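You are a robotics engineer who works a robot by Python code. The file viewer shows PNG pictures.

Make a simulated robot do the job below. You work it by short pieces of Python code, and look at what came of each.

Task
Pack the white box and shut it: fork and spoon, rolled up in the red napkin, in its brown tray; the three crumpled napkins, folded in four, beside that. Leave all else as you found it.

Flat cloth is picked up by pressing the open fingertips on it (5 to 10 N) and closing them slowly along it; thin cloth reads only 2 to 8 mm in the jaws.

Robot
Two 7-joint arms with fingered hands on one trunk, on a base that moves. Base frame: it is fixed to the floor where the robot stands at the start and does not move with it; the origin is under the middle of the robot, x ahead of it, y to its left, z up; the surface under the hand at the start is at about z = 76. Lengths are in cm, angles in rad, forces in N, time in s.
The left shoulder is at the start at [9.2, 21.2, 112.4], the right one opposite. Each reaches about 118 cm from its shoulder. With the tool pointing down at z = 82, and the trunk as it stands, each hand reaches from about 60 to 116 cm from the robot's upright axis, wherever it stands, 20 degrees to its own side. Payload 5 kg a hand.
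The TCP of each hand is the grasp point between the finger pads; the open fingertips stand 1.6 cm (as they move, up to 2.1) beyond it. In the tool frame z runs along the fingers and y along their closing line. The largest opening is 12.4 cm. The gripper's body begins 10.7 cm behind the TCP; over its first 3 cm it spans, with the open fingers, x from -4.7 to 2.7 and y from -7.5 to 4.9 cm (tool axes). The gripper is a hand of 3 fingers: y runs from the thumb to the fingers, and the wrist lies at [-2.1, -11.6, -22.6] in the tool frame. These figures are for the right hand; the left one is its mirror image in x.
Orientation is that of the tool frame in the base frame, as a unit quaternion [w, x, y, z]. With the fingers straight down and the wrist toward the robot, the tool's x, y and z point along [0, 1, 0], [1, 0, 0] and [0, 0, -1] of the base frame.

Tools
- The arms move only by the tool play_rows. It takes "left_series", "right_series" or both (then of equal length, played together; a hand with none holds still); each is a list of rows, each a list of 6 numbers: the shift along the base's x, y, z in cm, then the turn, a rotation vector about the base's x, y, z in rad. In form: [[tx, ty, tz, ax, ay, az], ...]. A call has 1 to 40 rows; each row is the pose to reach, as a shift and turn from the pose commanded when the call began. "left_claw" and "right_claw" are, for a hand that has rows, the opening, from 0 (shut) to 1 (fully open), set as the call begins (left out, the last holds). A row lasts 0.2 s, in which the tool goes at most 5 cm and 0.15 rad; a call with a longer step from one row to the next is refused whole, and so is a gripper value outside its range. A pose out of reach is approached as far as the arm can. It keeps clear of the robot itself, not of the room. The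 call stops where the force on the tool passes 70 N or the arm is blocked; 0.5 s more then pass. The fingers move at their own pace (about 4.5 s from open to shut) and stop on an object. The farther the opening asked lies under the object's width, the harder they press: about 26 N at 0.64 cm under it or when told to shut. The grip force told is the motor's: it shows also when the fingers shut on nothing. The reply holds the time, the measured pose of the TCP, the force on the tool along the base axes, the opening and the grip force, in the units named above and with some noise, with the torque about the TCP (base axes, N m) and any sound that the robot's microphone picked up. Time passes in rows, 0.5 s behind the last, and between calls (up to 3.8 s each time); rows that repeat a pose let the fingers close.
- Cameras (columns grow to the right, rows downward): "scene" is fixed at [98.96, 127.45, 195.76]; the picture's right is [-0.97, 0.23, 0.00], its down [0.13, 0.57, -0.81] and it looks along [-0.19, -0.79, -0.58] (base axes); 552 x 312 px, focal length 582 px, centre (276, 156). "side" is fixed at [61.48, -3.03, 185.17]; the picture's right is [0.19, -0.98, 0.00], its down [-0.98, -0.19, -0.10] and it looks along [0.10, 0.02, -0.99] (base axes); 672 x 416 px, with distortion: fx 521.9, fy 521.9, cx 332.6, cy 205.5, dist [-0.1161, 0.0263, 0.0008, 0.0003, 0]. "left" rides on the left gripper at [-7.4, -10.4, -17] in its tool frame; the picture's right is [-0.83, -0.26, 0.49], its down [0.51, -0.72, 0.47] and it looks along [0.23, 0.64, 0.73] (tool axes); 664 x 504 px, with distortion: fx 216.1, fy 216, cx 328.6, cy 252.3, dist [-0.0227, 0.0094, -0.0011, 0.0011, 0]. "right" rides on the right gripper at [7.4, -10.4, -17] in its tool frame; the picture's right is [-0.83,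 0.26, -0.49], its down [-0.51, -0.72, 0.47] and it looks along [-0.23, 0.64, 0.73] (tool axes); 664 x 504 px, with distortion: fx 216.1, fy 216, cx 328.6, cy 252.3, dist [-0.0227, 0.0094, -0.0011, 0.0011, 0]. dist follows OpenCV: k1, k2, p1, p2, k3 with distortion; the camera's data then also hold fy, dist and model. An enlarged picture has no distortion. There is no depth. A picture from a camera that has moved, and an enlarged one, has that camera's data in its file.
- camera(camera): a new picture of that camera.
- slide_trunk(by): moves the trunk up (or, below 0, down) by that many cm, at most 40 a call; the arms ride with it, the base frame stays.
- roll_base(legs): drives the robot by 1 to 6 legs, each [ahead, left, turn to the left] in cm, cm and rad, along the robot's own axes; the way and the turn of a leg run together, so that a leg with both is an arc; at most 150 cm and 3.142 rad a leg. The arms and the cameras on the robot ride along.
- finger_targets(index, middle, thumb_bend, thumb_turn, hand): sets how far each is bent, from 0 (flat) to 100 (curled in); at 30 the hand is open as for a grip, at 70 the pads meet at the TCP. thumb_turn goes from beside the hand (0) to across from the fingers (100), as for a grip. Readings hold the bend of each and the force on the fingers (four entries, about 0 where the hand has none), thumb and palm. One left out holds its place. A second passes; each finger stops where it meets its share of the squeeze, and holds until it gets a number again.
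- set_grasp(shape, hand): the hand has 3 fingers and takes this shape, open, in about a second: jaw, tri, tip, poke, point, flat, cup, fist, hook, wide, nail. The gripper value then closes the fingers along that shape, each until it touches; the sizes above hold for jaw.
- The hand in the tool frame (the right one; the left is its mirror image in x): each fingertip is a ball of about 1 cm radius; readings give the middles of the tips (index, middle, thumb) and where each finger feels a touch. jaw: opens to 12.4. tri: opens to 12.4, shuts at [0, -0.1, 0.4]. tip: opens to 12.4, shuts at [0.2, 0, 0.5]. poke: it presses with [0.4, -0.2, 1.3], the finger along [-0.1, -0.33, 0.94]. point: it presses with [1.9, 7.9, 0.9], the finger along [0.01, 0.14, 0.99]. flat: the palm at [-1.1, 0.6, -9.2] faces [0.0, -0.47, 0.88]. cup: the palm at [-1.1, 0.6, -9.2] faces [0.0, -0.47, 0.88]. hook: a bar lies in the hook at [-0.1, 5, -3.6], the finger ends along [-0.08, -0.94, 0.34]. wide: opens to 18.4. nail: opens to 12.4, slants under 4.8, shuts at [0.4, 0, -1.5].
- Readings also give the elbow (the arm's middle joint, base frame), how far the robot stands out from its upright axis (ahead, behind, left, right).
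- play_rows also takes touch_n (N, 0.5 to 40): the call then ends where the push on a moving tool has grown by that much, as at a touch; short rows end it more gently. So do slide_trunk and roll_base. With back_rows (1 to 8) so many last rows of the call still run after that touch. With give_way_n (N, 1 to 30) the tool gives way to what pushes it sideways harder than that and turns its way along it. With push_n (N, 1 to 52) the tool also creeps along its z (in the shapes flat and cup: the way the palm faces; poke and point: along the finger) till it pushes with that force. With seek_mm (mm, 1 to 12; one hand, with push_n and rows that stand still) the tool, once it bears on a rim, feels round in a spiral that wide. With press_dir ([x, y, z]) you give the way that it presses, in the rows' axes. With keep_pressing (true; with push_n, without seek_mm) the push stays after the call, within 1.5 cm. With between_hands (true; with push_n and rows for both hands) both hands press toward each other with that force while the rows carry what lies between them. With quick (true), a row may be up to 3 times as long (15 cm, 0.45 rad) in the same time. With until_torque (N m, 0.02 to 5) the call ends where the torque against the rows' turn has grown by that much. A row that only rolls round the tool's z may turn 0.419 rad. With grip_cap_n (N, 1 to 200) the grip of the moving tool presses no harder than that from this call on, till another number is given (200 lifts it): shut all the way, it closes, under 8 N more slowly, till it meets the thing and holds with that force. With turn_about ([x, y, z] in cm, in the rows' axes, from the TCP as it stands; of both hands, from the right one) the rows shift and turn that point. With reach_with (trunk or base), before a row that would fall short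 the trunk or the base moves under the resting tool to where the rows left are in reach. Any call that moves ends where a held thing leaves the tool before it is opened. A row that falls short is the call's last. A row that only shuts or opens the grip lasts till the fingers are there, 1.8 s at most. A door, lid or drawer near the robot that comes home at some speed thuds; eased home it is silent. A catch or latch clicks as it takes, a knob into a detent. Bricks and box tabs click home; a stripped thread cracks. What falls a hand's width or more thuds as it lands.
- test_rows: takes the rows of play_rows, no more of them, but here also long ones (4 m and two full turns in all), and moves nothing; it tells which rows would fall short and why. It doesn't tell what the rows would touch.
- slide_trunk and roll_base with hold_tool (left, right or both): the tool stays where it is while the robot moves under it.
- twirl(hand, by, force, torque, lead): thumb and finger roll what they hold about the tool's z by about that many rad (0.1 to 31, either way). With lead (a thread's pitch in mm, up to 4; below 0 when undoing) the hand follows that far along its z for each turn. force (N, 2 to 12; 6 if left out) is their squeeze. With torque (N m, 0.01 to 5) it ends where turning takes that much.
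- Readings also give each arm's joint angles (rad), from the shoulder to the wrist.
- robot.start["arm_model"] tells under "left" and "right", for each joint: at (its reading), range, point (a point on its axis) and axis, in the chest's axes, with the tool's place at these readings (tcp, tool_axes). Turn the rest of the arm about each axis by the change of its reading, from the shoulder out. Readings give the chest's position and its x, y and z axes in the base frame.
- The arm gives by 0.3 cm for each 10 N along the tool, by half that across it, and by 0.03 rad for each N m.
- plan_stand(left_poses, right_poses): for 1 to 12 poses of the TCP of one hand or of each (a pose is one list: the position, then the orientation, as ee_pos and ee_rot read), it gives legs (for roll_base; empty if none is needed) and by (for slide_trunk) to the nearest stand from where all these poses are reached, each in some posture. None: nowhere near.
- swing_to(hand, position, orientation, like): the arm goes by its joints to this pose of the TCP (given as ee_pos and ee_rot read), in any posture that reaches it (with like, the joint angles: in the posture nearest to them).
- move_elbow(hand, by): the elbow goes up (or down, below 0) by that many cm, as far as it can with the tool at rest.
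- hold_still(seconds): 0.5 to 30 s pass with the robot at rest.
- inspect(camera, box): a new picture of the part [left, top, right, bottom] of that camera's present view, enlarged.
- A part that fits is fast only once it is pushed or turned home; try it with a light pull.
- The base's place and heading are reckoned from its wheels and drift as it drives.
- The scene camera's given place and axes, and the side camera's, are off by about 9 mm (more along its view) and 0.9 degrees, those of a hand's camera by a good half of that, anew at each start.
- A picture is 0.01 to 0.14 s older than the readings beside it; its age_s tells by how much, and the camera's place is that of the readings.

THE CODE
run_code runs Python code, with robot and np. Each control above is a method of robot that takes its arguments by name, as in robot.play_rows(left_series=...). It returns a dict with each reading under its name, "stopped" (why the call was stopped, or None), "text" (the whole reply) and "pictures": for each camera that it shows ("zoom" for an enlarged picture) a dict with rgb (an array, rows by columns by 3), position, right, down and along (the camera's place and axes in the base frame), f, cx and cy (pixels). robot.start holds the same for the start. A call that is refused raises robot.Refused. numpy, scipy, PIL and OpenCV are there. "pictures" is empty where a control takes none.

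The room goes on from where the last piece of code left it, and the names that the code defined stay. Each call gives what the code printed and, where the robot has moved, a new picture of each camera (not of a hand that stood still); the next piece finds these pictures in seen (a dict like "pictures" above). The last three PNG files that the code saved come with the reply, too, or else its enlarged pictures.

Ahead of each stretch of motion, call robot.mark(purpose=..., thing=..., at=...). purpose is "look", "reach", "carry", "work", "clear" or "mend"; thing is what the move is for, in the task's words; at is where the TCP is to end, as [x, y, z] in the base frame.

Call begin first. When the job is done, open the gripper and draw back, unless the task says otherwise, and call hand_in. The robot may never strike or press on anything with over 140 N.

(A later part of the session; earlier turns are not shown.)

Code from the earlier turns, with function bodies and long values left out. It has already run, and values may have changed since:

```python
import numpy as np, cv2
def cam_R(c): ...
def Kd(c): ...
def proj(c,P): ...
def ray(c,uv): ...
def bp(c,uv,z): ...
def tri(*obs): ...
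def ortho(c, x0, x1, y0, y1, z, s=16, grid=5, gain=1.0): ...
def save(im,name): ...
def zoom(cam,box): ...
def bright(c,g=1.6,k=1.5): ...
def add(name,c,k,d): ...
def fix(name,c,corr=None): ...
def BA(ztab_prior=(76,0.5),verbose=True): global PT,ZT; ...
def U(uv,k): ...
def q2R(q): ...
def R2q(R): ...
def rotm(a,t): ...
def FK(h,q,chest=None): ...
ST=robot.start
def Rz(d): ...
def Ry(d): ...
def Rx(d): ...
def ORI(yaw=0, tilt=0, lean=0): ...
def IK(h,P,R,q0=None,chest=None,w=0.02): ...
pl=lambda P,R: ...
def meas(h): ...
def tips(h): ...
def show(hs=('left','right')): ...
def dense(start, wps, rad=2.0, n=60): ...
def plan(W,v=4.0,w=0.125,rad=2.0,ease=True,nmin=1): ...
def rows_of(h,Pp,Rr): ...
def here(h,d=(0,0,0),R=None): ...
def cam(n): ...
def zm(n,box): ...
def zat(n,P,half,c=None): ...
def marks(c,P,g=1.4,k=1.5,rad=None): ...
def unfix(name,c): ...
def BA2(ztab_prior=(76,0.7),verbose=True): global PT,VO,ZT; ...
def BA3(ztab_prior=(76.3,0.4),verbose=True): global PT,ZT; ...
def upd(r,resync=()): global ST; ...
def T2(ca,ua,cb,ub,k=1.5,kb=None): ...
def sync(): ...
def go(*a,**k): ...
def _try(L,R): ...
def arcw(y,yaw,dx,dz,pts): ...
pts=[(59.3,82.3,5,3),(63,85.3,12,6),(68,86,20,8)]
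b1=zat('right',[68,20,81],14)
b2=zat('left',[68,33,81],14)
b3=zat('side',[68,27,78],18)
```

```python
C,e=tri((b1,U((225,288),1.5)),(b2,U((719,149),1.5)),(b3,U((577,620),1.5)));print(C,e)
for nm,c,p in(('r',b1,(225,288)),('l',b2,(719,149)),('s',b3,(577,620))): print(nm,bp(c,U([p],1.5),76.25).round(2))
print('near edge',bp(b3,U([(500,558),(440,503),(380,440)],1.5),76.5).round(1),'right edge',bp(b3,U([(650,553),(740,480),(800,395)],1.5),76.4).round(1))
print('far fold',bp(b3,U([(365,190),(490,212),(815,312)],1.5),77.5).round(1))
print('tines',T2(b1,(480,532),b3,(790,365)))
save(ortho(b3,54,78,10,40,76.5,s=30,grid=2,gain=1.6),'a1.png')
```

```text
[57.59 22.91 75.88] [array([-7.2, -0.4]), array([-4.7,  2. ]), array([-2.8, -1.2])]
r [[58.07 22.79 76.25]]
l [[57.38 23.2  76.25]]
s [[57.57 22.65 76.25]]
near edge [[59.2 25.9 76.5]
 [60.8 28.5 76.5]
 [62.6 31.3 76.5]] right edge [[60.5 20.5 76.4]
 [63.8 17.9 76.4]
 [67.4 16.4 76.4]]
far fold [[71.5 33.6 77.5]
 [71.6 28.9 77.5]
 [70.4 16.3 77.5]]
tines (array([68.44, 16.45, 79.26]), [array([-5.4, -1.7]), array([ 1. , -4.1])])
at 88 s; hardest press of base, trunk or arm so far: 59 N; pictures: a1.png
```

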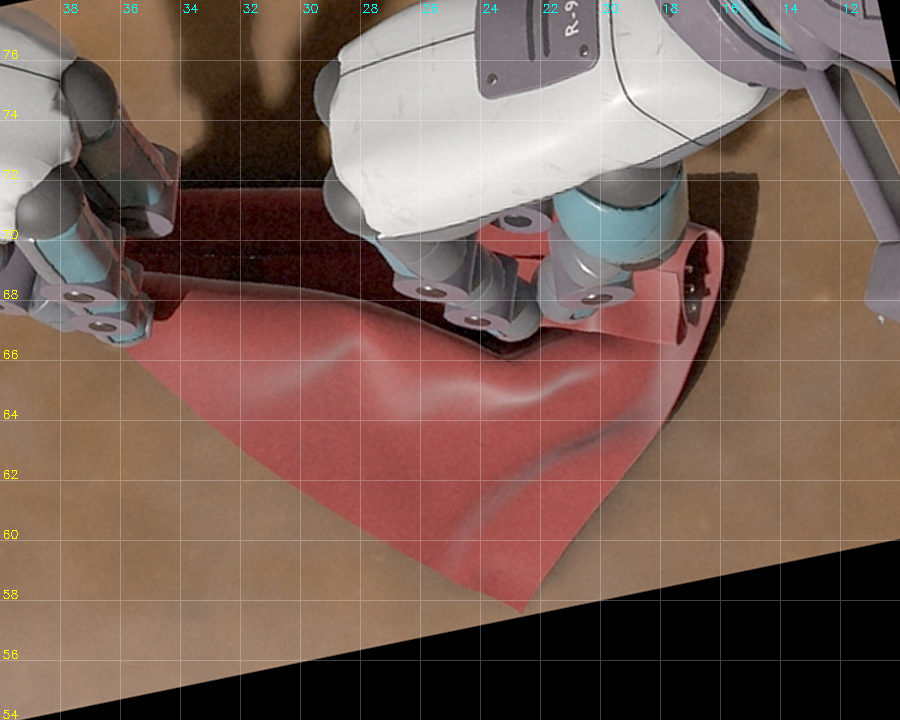

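```python
robot.mark(purpose='mend',thing="red napkin's near right corner, slipped",at=[61.2,23.4,78])
go(R=[([65,19,85.5],ORI(55))],quiet=True)
upd(robot.set_grasp(shape='jaw',hand='right'))
go(R=[([62,22.5,83],ORI(20)),([61.3,23.5,79.6],ORI(12))],rc=3.1,w=0.06,v=1.0)
print(tips('right').round(2))
b1=zat('right',[61,23,77],9);save(marks(b1,[[*p[:2],76.3] for p in tips('right')],1.7),'a1.png')
b2=zat('left',[62,25,77],12);save(bright(b2,1.7),'a2.png')
```

```text
t 94.3 stopped None
right P [61.28, 23.47, 79.59] cmd [61.3 23.5 79.6] rerr [ 0.004  0.005 -0.001] F [0.1, 0.3, -0.3] w 3.04 g 0.0 ff [0.1, 0.1, 0.1, 0.0, 0.1, 0.0] el [33.28, -19.02, 87.1]
  > right joints allow a turn about the tool's z of: [1.222, -2.967]
  > hardest press of base, trunk or arm so far: 59 N
  > stops so far: 1
[[63.53 24.75 79.03]
 [64.   22.55 79.05]
 [58.64 22.88 79.21]]
at 95 s; hardest press of base, trunk or arm so far: 59 N; pictures: scene, right, side, a1.png, a2.png
```

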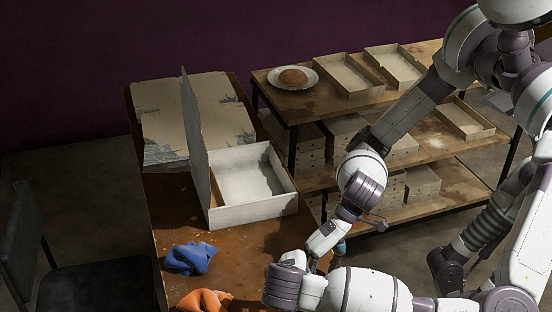

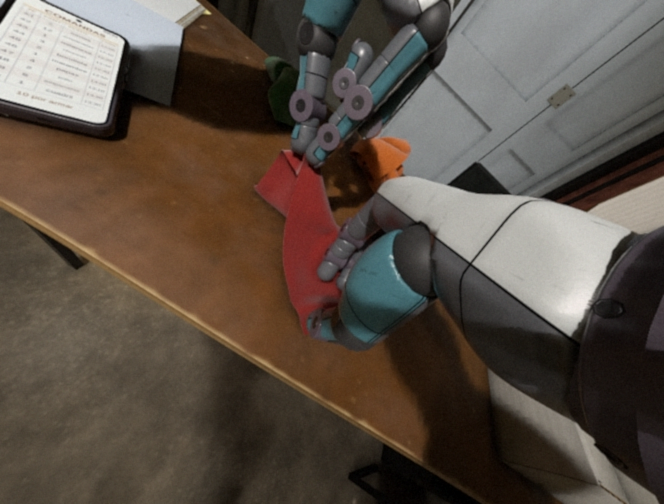

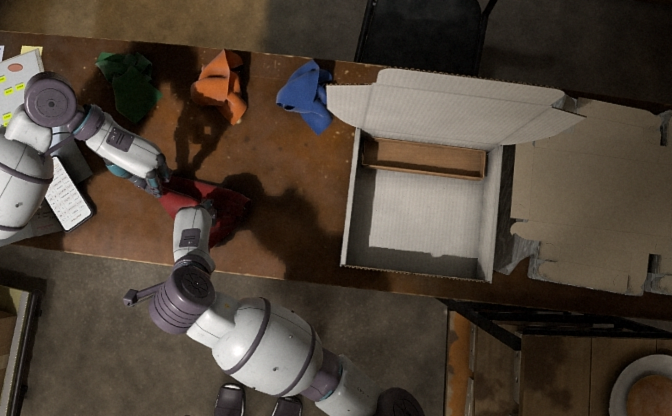

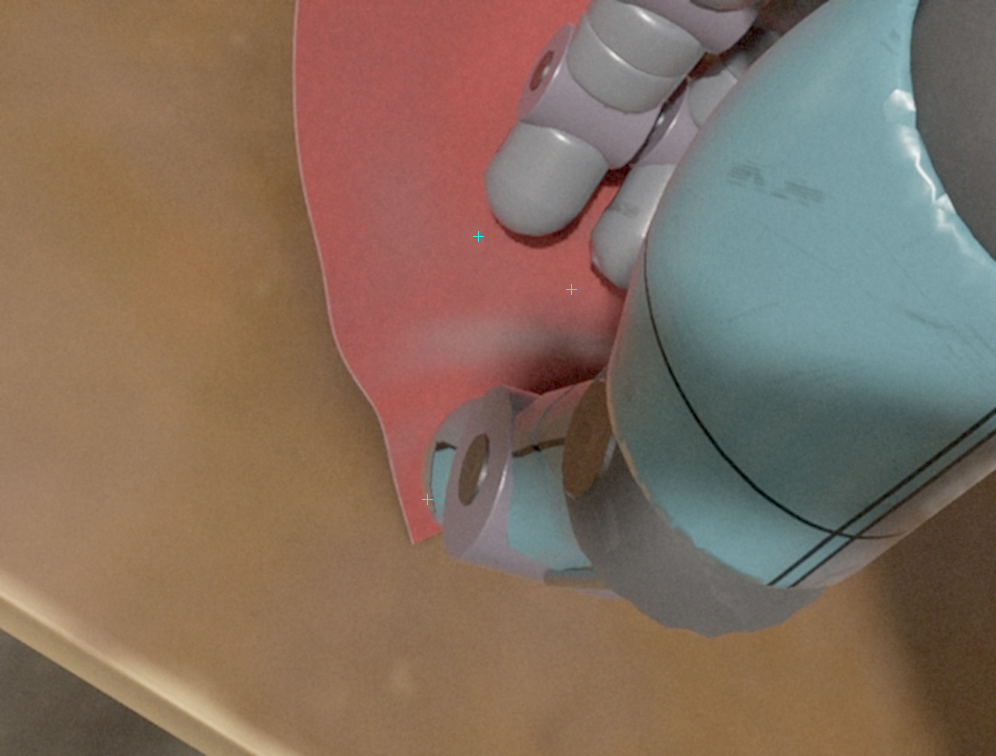

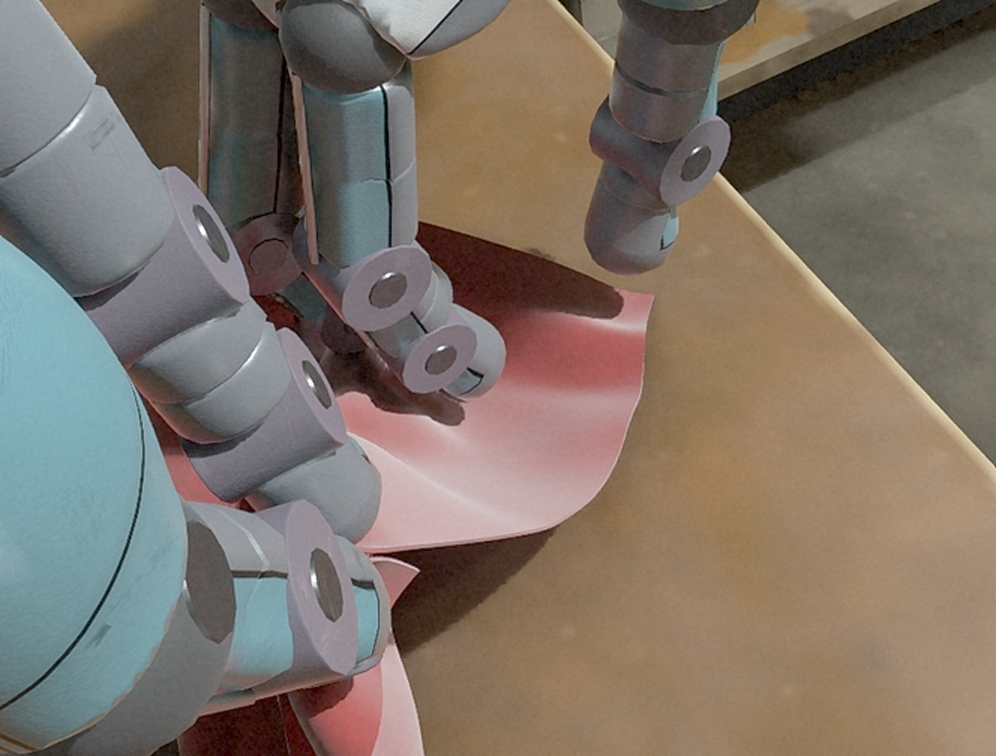

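```python
go(R=[here('right',(-0.25,0,-1.3))],push_n=7,hold=3)
go(R=[here('right')],push_n=7,rc=0,hold=6,grip_cap_n=22)
robot.mark(purpose='work',thing='roll the red napkin round fork and spoon',at=[74,19,78.6])
go(R=[([62,22.3,81],ORI(13,-3)),([66.5,19.8,83.5],ORI(15,-12))],L=[([69,34,84.6],None)],v=1.3,w=0.07)
b1=zat('right',[68,24,80],14);save(bright(b1,1.7),'a1.png')
b2=zat('left',[68,28,80],14);save(bright(b2,1.7),'a2.png')
b3=zat('side',[68,27,78],18);save(ortho(b3,58,80,10,40,77,s=30,grid=2,gain=1.6),'a3.png')
```

```text
t 95.5 stopped None
right P [61.12, 23.51, 77.97] cmd [61.11 23.52 77.73] rerr [ 0.001 -0.006 -0.003] F [0.6, -0.8, 8.0] w 3.1 g 0.1 ff [2.8, 0.0, 0.1, 0.0, 1.0, 0.0] el [32.5, -19.19, 86.59]
  > right joints allow a turn about the tool's z of: [1.396, -2.967]
  > hardest press of base, trunk or arm so far: 59 N
  > stops so far: 1
t 99.2 stopped None
right P [61.1, 23.62, 78.01] cmd [61.1  23.59 77.85] rerr [ 0. -0.  0.] F [-0.1, 2.1, 5.4] w 0.0 g 21.8 ff [0.1, 0.0, 0.0, 0.0, 3.4, 0.0] el [32.51, -19.01, 86.62]
  > right joints allow a turn about the tool's z of: [1.396, -2.967]
  > hardest press of base, trunk or arm so far: 59 N
  > stops so far: 1
Traceback (most recent call last):
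  File "code49", line 5, in <module>
    go(R=[([62,22.3,81],ORI(13,-3)),([66.5,19.8,83.5],ORI(15,-12))],L=[([69,34,84.6],None)],v=1.3,w=0.07)
    ~~^^^^^^^^^^^^^^^^^^^^^^^^^^^^^^^^^^^^^^^^^^^^^^^^^^^^^^^^^^^^^^^^^^^^^^^^^^^^^^^^^^^^^^^^^^^^^^^^^^^
  File "code42", line 7, in go
    sync();return _go(*a,**k)
                  ~~~^^^^^^^^
  File "code10", line 51, in go
    pl_=plan(W,v,w,rad,ease,nmin);N=len(next(iter(pl_.values()))[0])
  File "code10", line 35, in plan
    cost=np.max([np.maximum(np.linalg.norm(np.diff(P,axis=0),axis=1)/v,(R[1:]*R[:-1].inv()).magnitude()/w) for P,R in D.values()],axis=0)+1e-7
         ~~~~~~^^^^^^^^^^^^^^^^^^^^^^^^^^^^^^^^^^^^^^^^^^^^^^^^^^^^^^^^^^^^^^^^^^^^^^^^^^^^^^^^^^^^^^^^^^^^^^^^^^^^^^^^^^^^^^^^^^^^^^^^^^
ValueError: setting an array element with a sequence. The requested array has an inhomogeneous shape after 1 dimensions. The detected shape was (2,) + inhomogeneous part.
at 99 s; hardest press of base, trunk or arm so far: 59 N; pictures: scene, right, side
```

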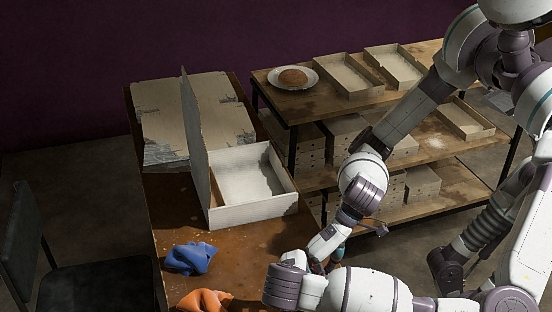

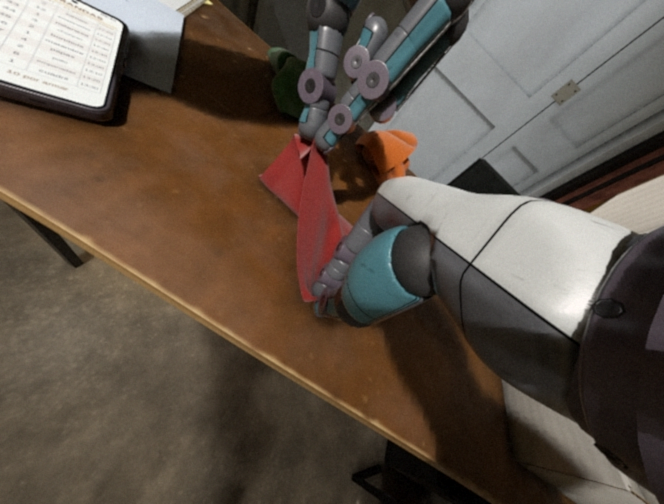

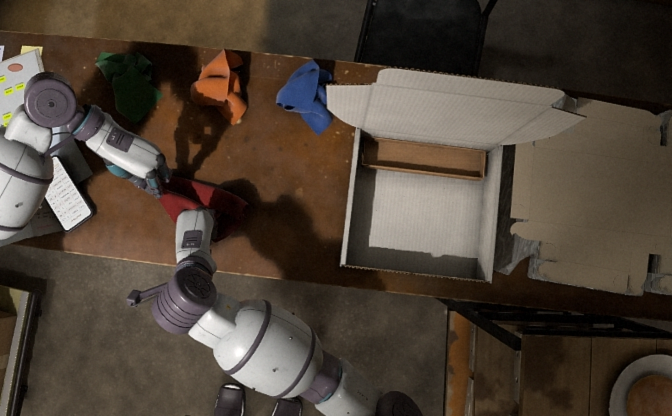

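```python
go(R=[([62,22.3,81],ORI(13,-3)),([66.8,19.6,84],ORI(15,-12))],L=[([68.2,33.6,85],None),([69,33.6,84.6],None)],v=1.3,w=0.07)
b1=zat('right',[68,24,80],14);save(bright(b1,1.7),'a1.png')
b2=zat('left',[68,28,80],14);save(bright(b2,1.7),'a2.png')
b3=zat('side',[68,27,78],18);save(ortho(b3,58,80,10,40,77,s=30,grid=2,gain=1.6),'a3.png')
```

```text
t 101.4 stopped None
left P [69.03, 33.62, 84.53] cmd [69.  33.6 84.6] rerr [0. 0. 0.] F [1.0, -0.1, -0.3] w 0.0 g 15.5 ff [0.1, 0.0, 0.0, 0.1, 0.0, 0.0] el [36.6, 60.68, 100.7]
right P [66.8, 19.55, 83.83] cmd [66.8 19.6 84. ] rerr [-0.006 -0.007 -0.003] F [0.1, 0.4, -0.5] w 0.0 g 21.8 ff [0.0, 0.0, 0.0, 0.0, 0.0, 0.0] el [38.69, -18.49, 91.3]
  > left joints allow a turn about the tool's z of: [1.92, -4.014]
  > right joints allow a turn about the tool's z of: [0.524, -3.665]
  > hardest press of base, trunk or arm so far: 59 N
  > stops so far: 1
at 101 s; hardest press of base, trunk or arm so far: 59 N; pictures: scene, right, left, side, a1.png, a2.png, a3.png
```

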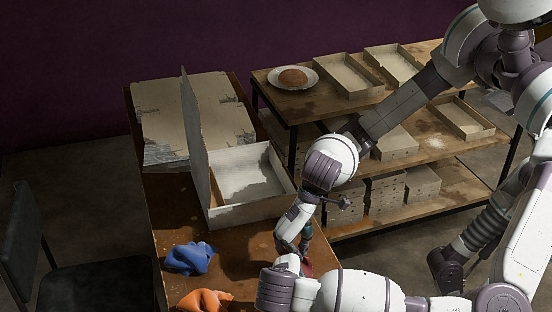

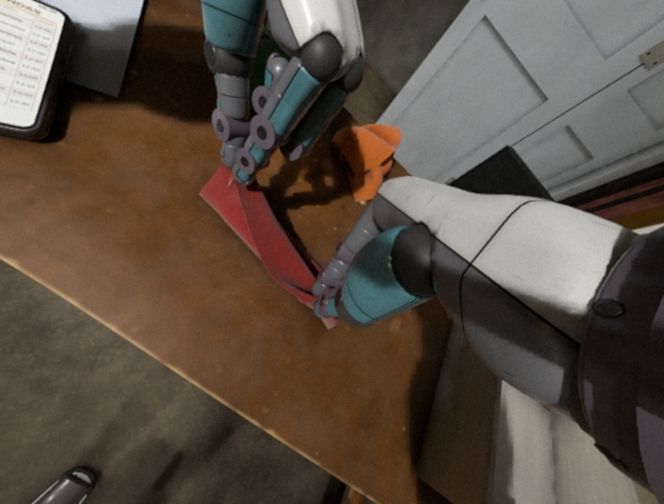

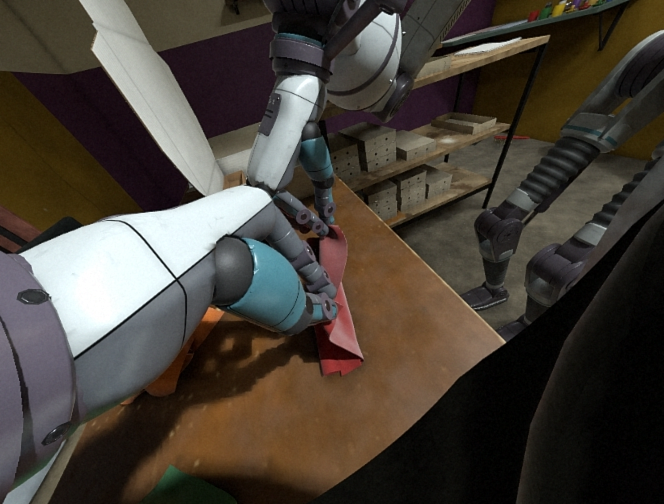

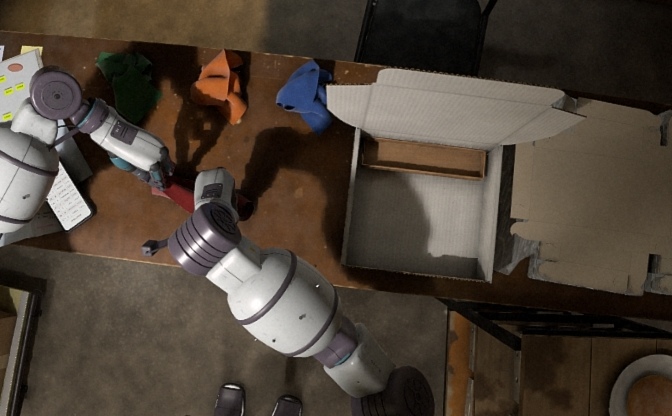

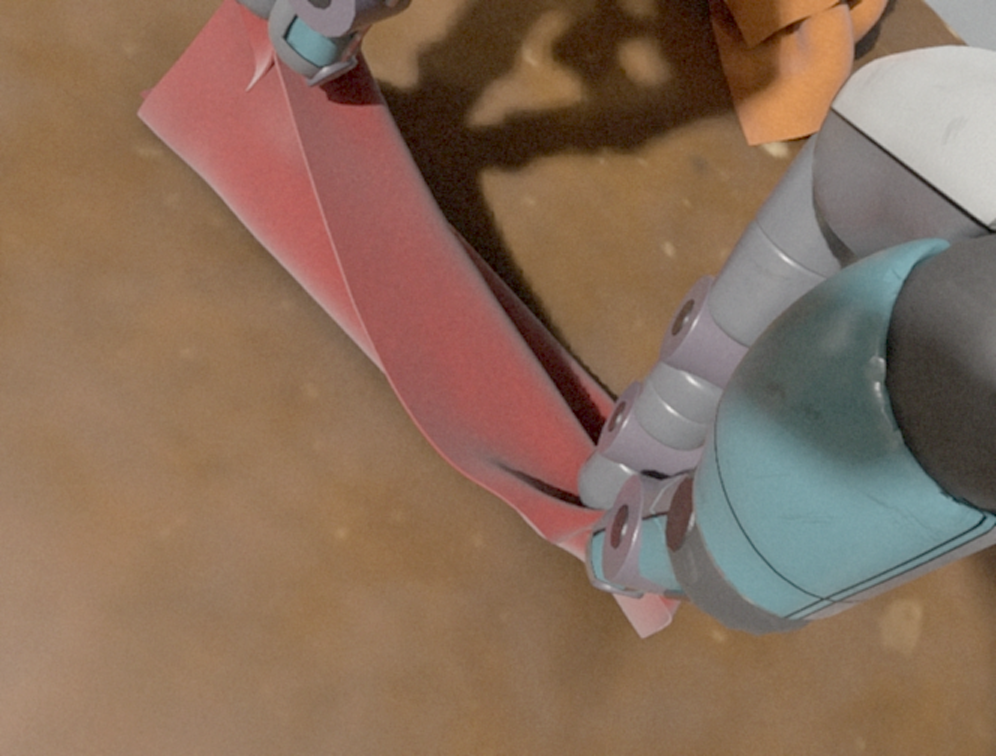

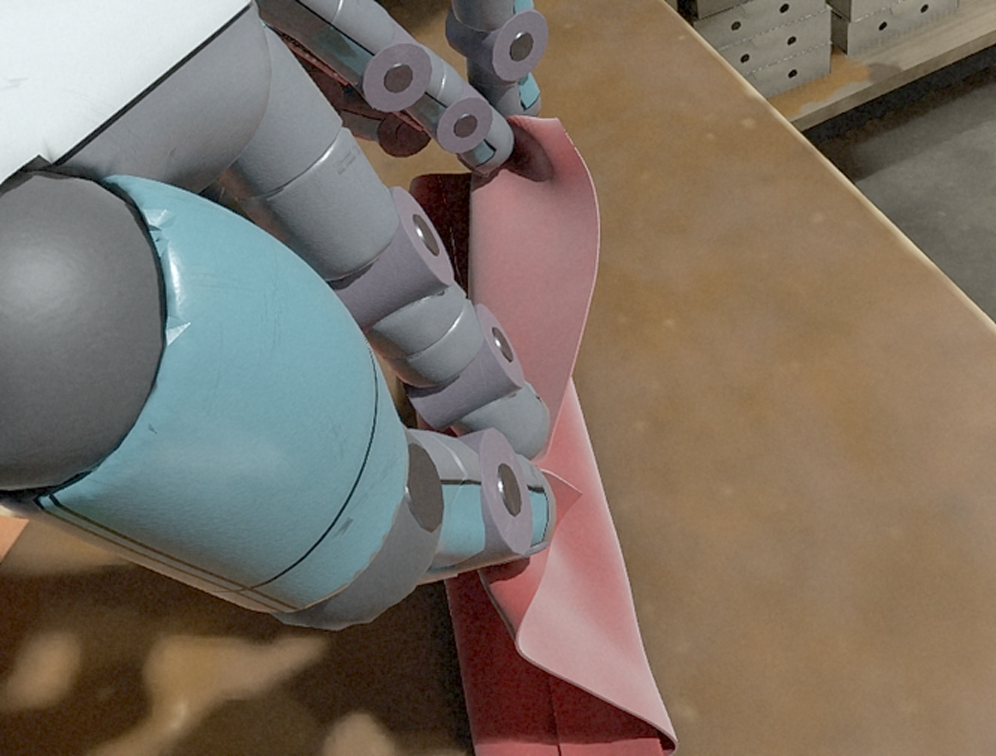

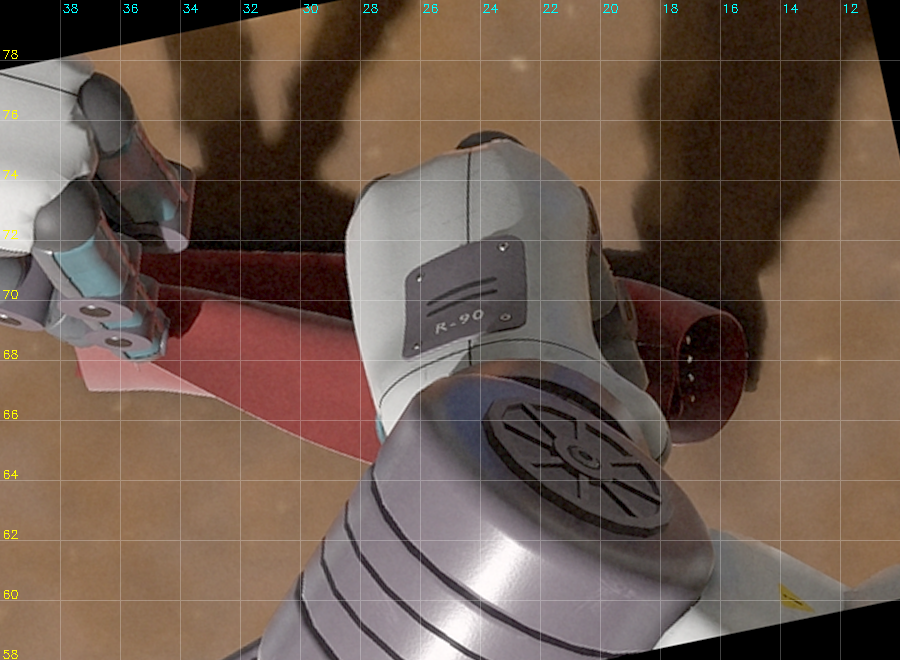

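```python
L=[([71,33.7,84.6],Ry(45)@ORI(-92,10)),([74.3,33.8,81.5],Ry(56)@ORI(-91,10)),([75.2,33.8,79.0],Ry(56)@ORI(-90,10))]
R=[([68.6,19.4,84],ORI(6,-42)),([71.6,19.3,82],ORI(0,-56)),([72.8,19.3,80.0],ORI(0,-56))]
go(L=L,R=R,test=True)
for h,w in(('left',L[-1]),('right',R[-1])):
    q,e,el=IK(h,np.array(w[0]),w[1]);print(h,q.round(2),round(e,2),FK(h,q)[2][3:].round(0).tolist())
```

```text
9 rows: left hand would fall short: row 8, 9 (row 8: joint 6 at its end (1 is at the shoulder); short by 1.9 cm and 0.052 rad; the last pose is in reach with the trunk moved by -10.0 cm; with reach_with the robot looks for a place from which the rows are in reach)
left fingertips at the last pose, as now bent (base frame): [[74.5, 33.0, 79.3], [81.7, 35.4, 81.9], [74.7, 34.8, 78.7]]
right fingertips at the last pose, as now bent (base frame): [[72.6, 20.0, 79.4], [72.7, 17.8, 79.4], [71.9, 19.1, 80.6]]
left [ 1.58  0.24 -1.16  0.16  2.05 -2.   -1.18] 2.69 [[50.0, 41.0, 107.0], [62.0, 46.0, 101.0], [90.0, 49.0, 90.0], [87.0, 45.0, 88.0]]
right [ 1.45  0.03 -0.92  0.9   0.97 -1.89  0.69] 0.0 [[48.0, -8.0, 102.0], [61.0, -1.0, 100.0], [85.0, 17.0, 102.0], [83.0, 17.0, 97.0]]
at 101 s; hardest press of base, trunk or arm so far: 59 N; pictures: scene, side
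```

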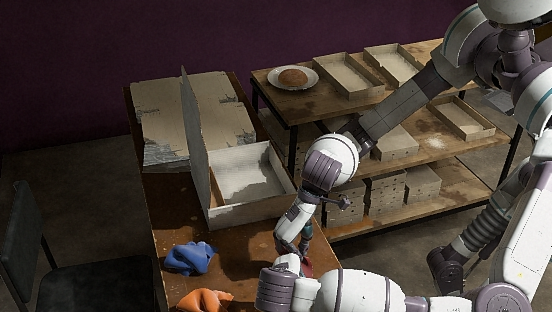

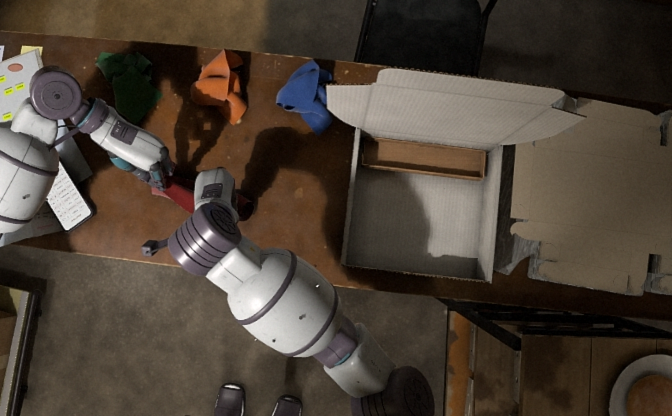

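```python
L=[([71,33.7,84.6],Ry(45)@ORI(-88,8)),([74.1,33.8,81.5],Ry(48)@ORI(-84,6)),([75.0,33.8,78.8],Ry(47)@ORI(-82,6))]
sync();p=plan({'left':L,'right':R},1.3,0.1);t=robot.test_rows(left_series=rows_of('left',*p['left']),right_series=rows_of('right',*p['right']))['text'];print(t)
if 'every row' in t:
    go(L=L,R=R,v=1.3,w=0.1)
    b1=zat('right',[71,26,78],14);save(bright(b1,1.7),'a1.png')
    b2=zat('left',[71,28,78],14);save(bright(b2,1.7),'a2.png')
    b3=zat('side',[70,27,78],18);save(ortho(b3,58,80,10,40,77,s=30,grid=2,gain=1.6),'a3.png')
```

```text
every row is in reach
left fingertips at the last pose, as now bent (base frame): [[74.3, 33.0, 78.8], [80.9, 35.0, 82.8], [74.5, 34.9, 78.6]]
right fingertips at the last pose, as now bent (base frame): [[72.6, 20.0, 79.4], [72.7, 17.8, 79.4], [71.9, 19.1, 80.6]]
t 104.3 stopped None
left P [74.99, 33.83, 78.88] cmd [75.  33.8 78.8] rerr [-0.001  0.    -0.003] F [1.0, -0.8, -0.6] w 0.0 g 15.1 ff [0.1, 0.0, 0.0, 0.1, 0.0, 0.0] el [48.1, 46.01, 105.5]
right P [72.74, 19.24, 80.03] cmd [72.8 19.3 80. ] rerr [0.001 0.007 0.002] F [0.2, 0.3, -0.2] w 0.0 g 21.9 ff [0.0, 0.0, 0.0, 0.0, 0.1, 0.1] el [50.59, -10.3, 106.38]
  > left joints allow a turn about the tool's z of: [0.0, -1.92]
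  > right joints allow a turn about the tool's z of: [0.873, -1.222]
  > hardest press of base, trunk or arm so far: 59 N
  > stops so far: 1
at 104 s; hardest press of base, trunk or arm so far: 59 N; pictures: scene, right, left, side, a1.png, a2.png, a3.png
```

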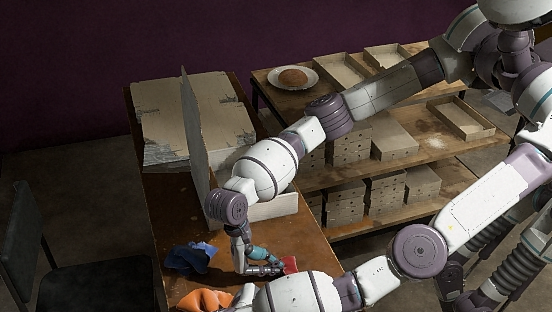

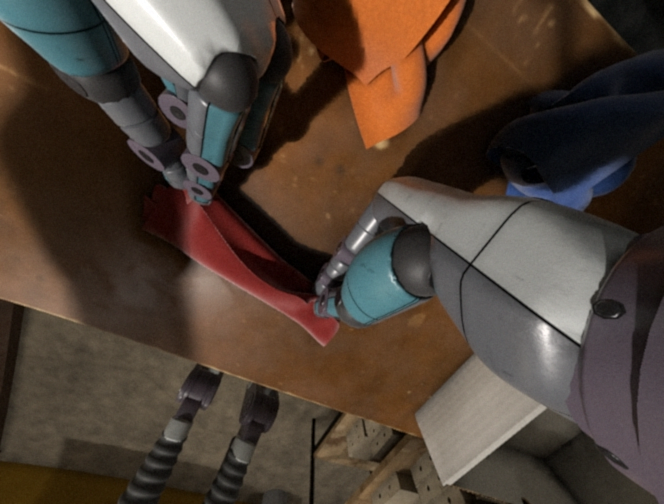

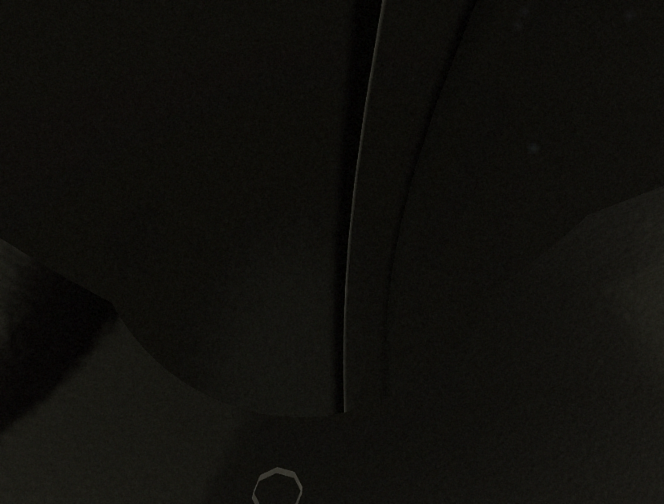

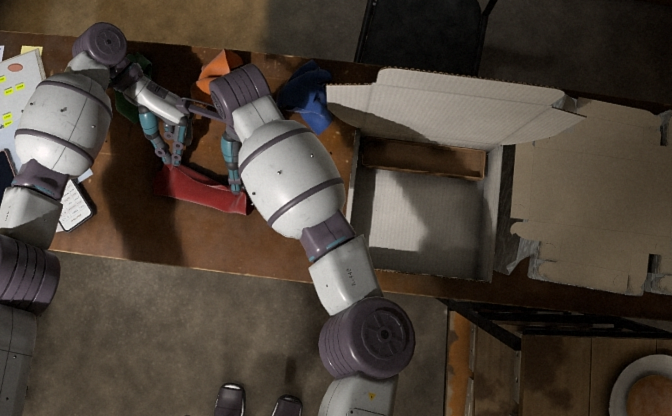

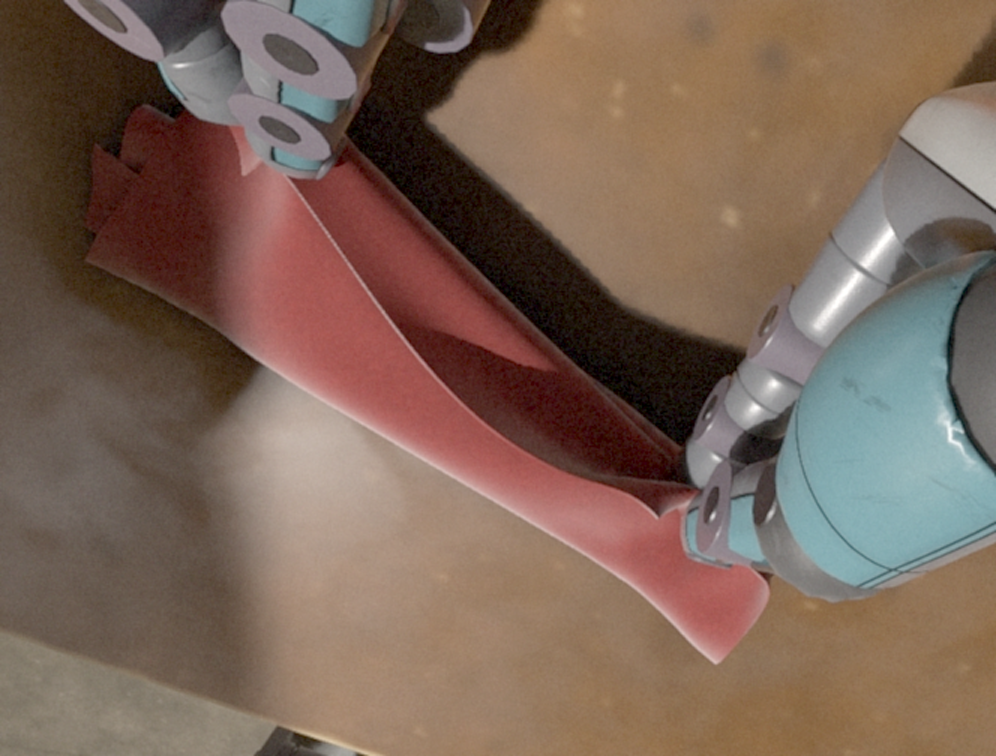

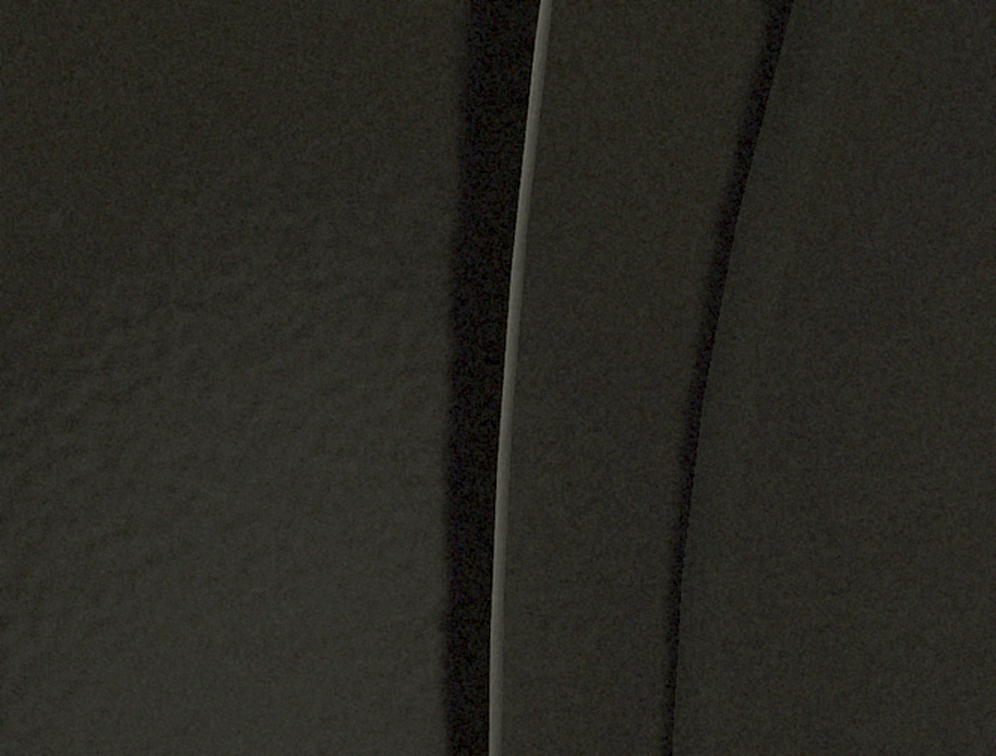

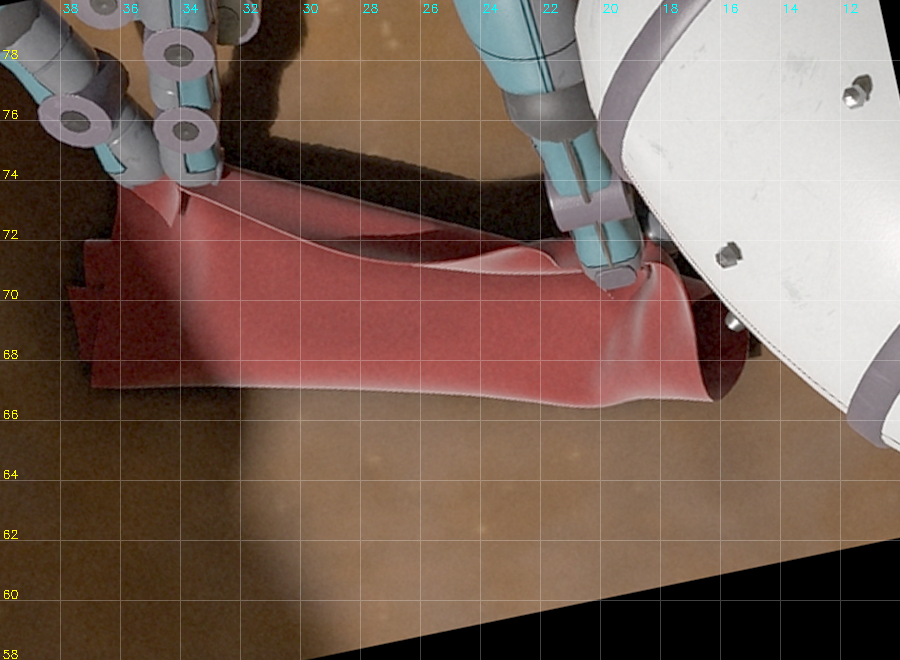

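```python
robot.mark(purpose='clear',thing='red napkin',at=[72,22,86])
go(L=[here('left',(0.4,0.5,-0.2))],R=[here('right',(0.5,0,0))],lc=1.6,rc=1.4,hold=2,quiet=True)
L=[([77,35.5,81],Ry(42)@ORI(-80,6)),([72,43,90],ORI(-45,0))]
R=[([75,19.3,82],ORI(0,-48)),([71,22,86],ORI(3,-5))]
go(L=L,R=R,v=3,rc=5.5)
b1=zat('right',[70,27,77],14);save(bright(b1,1.7),'a1.png')
b2=zat('left',[70,28,77],14);save(bright(b2,1.7),'a2.png')
b3=zat('scene',[70,25,78],15);save(bright(b3,1.7,2),'a3.png')
```

```text
t 108.0 stopped None
left P [72.02, 43.01, 89.96] cmd [72. 43. 90.] rerr [-0.001  0.002  0.   ] F [0.1, 0.0, -0.3] w 1.66 g 0.0 ff [0.0, 0.0, 0.0, 0.0, 0.0, 0.1] el [26.22, 73.01, 107.99]
right P [71.01, 22.0, 85.89] cmd [71. 22. 86.] rerr [ 0.005 -0.002 -0.   ] F [0.2, -0.1, -0.3] w 5.44 g 0.2 ff [0.0, 0.1, 0.0, 0.1, 0.0, 0.0] el [48.22, -22.9, 106.01]
  > left joints allow a turn about the tool's z of: [2.793, -2.967]
  > right joints allow a turn about the tool's z of: [1.92, -3.84]
  > hardest press of base, trunk or arm so far: 59 N
  > stops so far: 1
at 108 s; hardest press of base, trunk or arm so far: 59 N; pictures: scene, right, left, side, a1.png, a2.png, a3.png
```

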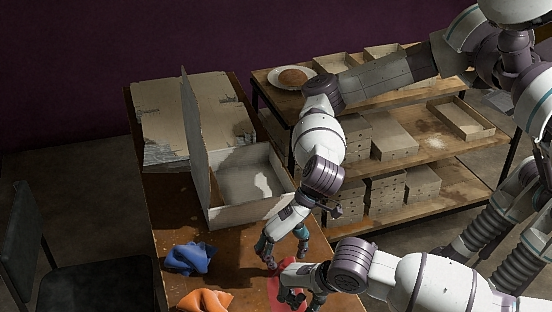

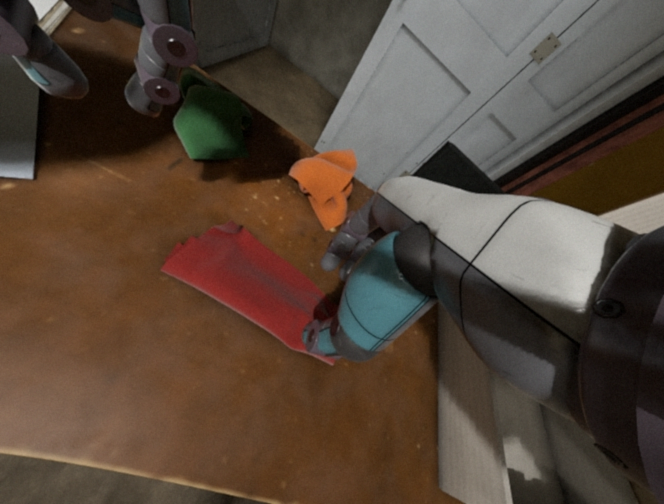

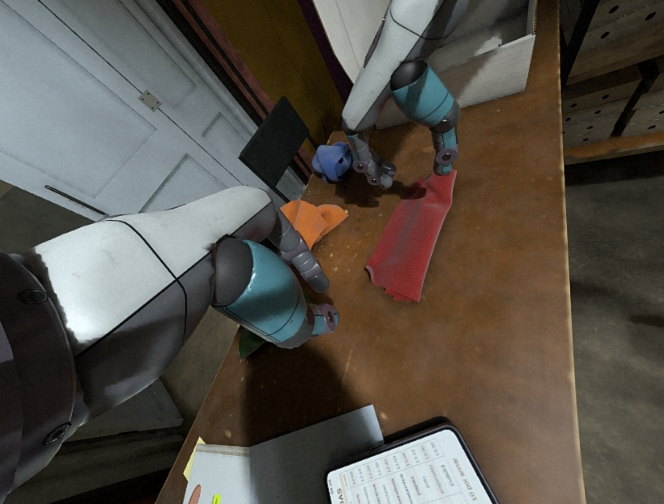

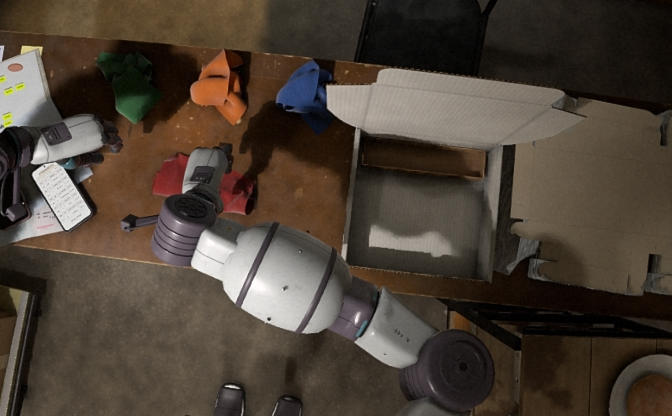

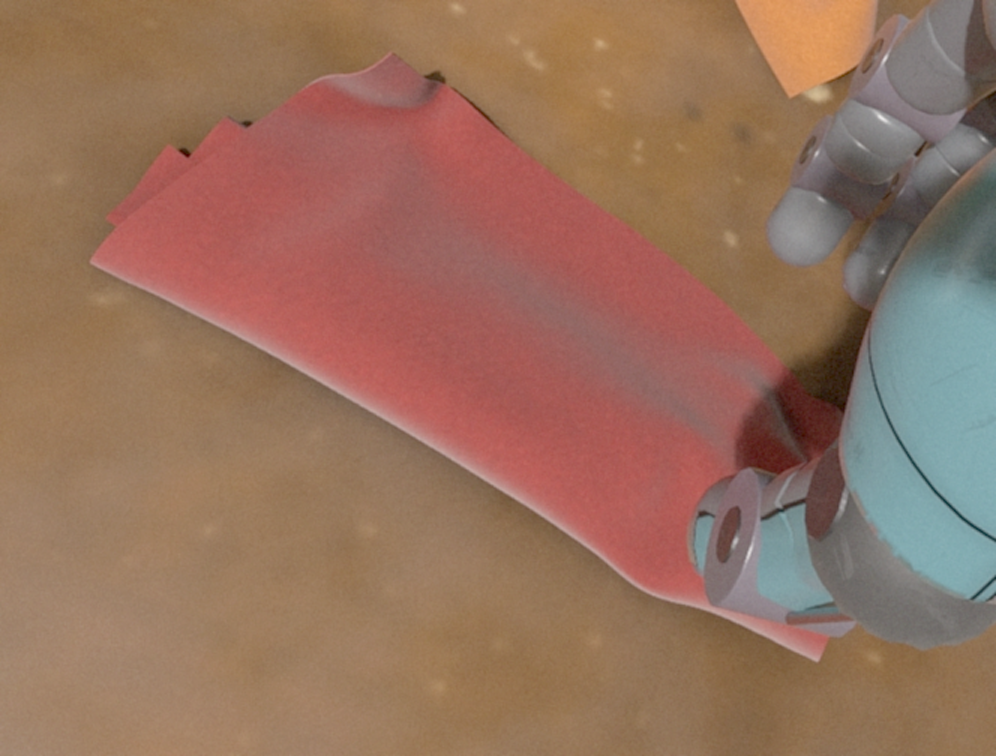

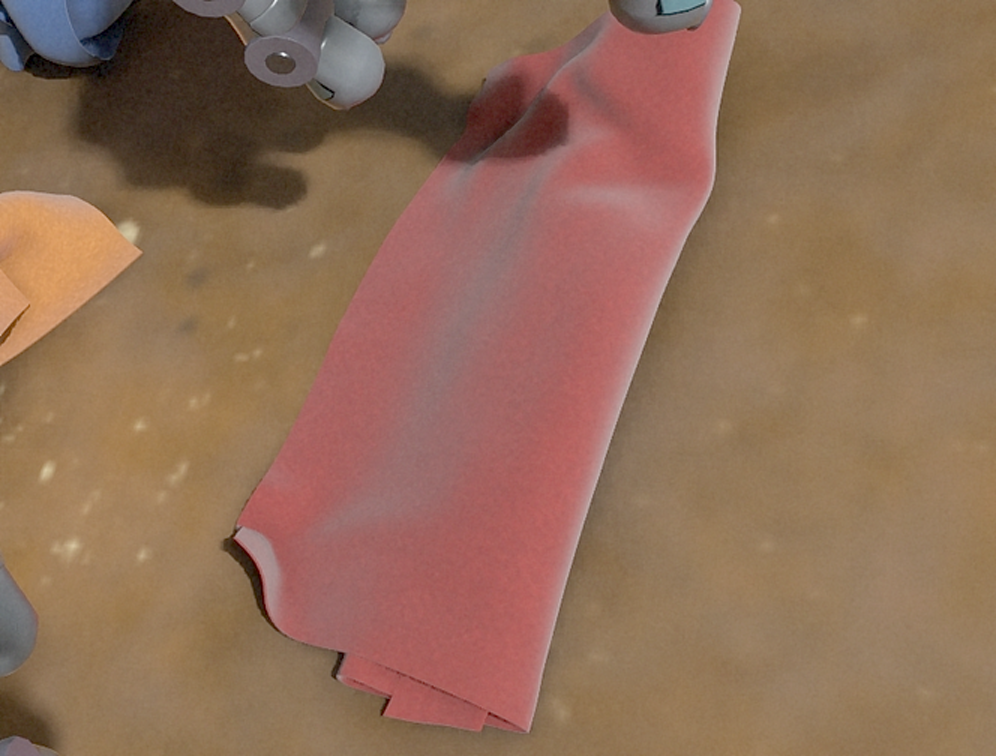

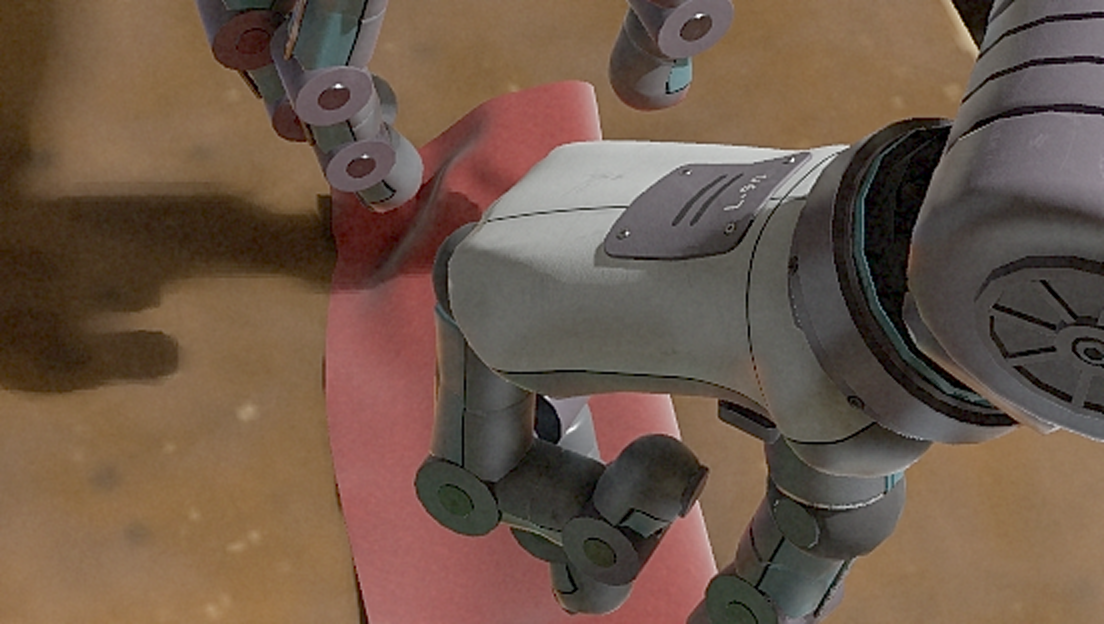

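```python
print('near fold r',bp(b1,U([(91,262),(300,375),(480,478),(645,592),(818,660)],1.5),76.7).round(1))
print('near fold l',bp(b2,U([(529,731),(570,550),(650,325),(714,180)],1.5),76.7).round(1))
print('tail r',bp(b1,U([(393,53),(560,180),(720,305),(840,412)],1.5),76.3).round(1))
print('inner far l',bp(b2,U([(337,678),(385,714)],1.5),76.7).round(1))
c=zat('side',[76,-18,78],20);save(ortho(c,58,94,-38,0,79.3,s=26,grid=2,gain=1.7),'a1.png')
c2=zat('side',[70,27,78],16);save(ortho(c2,60,80,10,40,76.8,s=30,grid=2,gain=1.6),'a2.png')
```

```text
near fold r [[67.4 37.2 76.7]
 [67.5 31.5 76.7]
 [67.4 26.1 76.7]
 [66.9 20.5 76.7]
 [67.5 14.7 76.7]]
near fold l [[66.6 37.4 76.7]
 [66.9 32.5 76.7]
 [66.6 25.5 76.7]
 [66.2 20.4 76.7]]
tail r [[77.4 35.5 76.3]
 [76.8 29.  76.3]
 [76.  22.2 76.3]
 [75.  16.6 76.3]]
inner far l [[71.6 37.5 76.7]
 [70.  38.  76.7]]
at 108 s; hardest press of base, trunk or arm so far: 59 N; pictures: a1.png, a2.png
```

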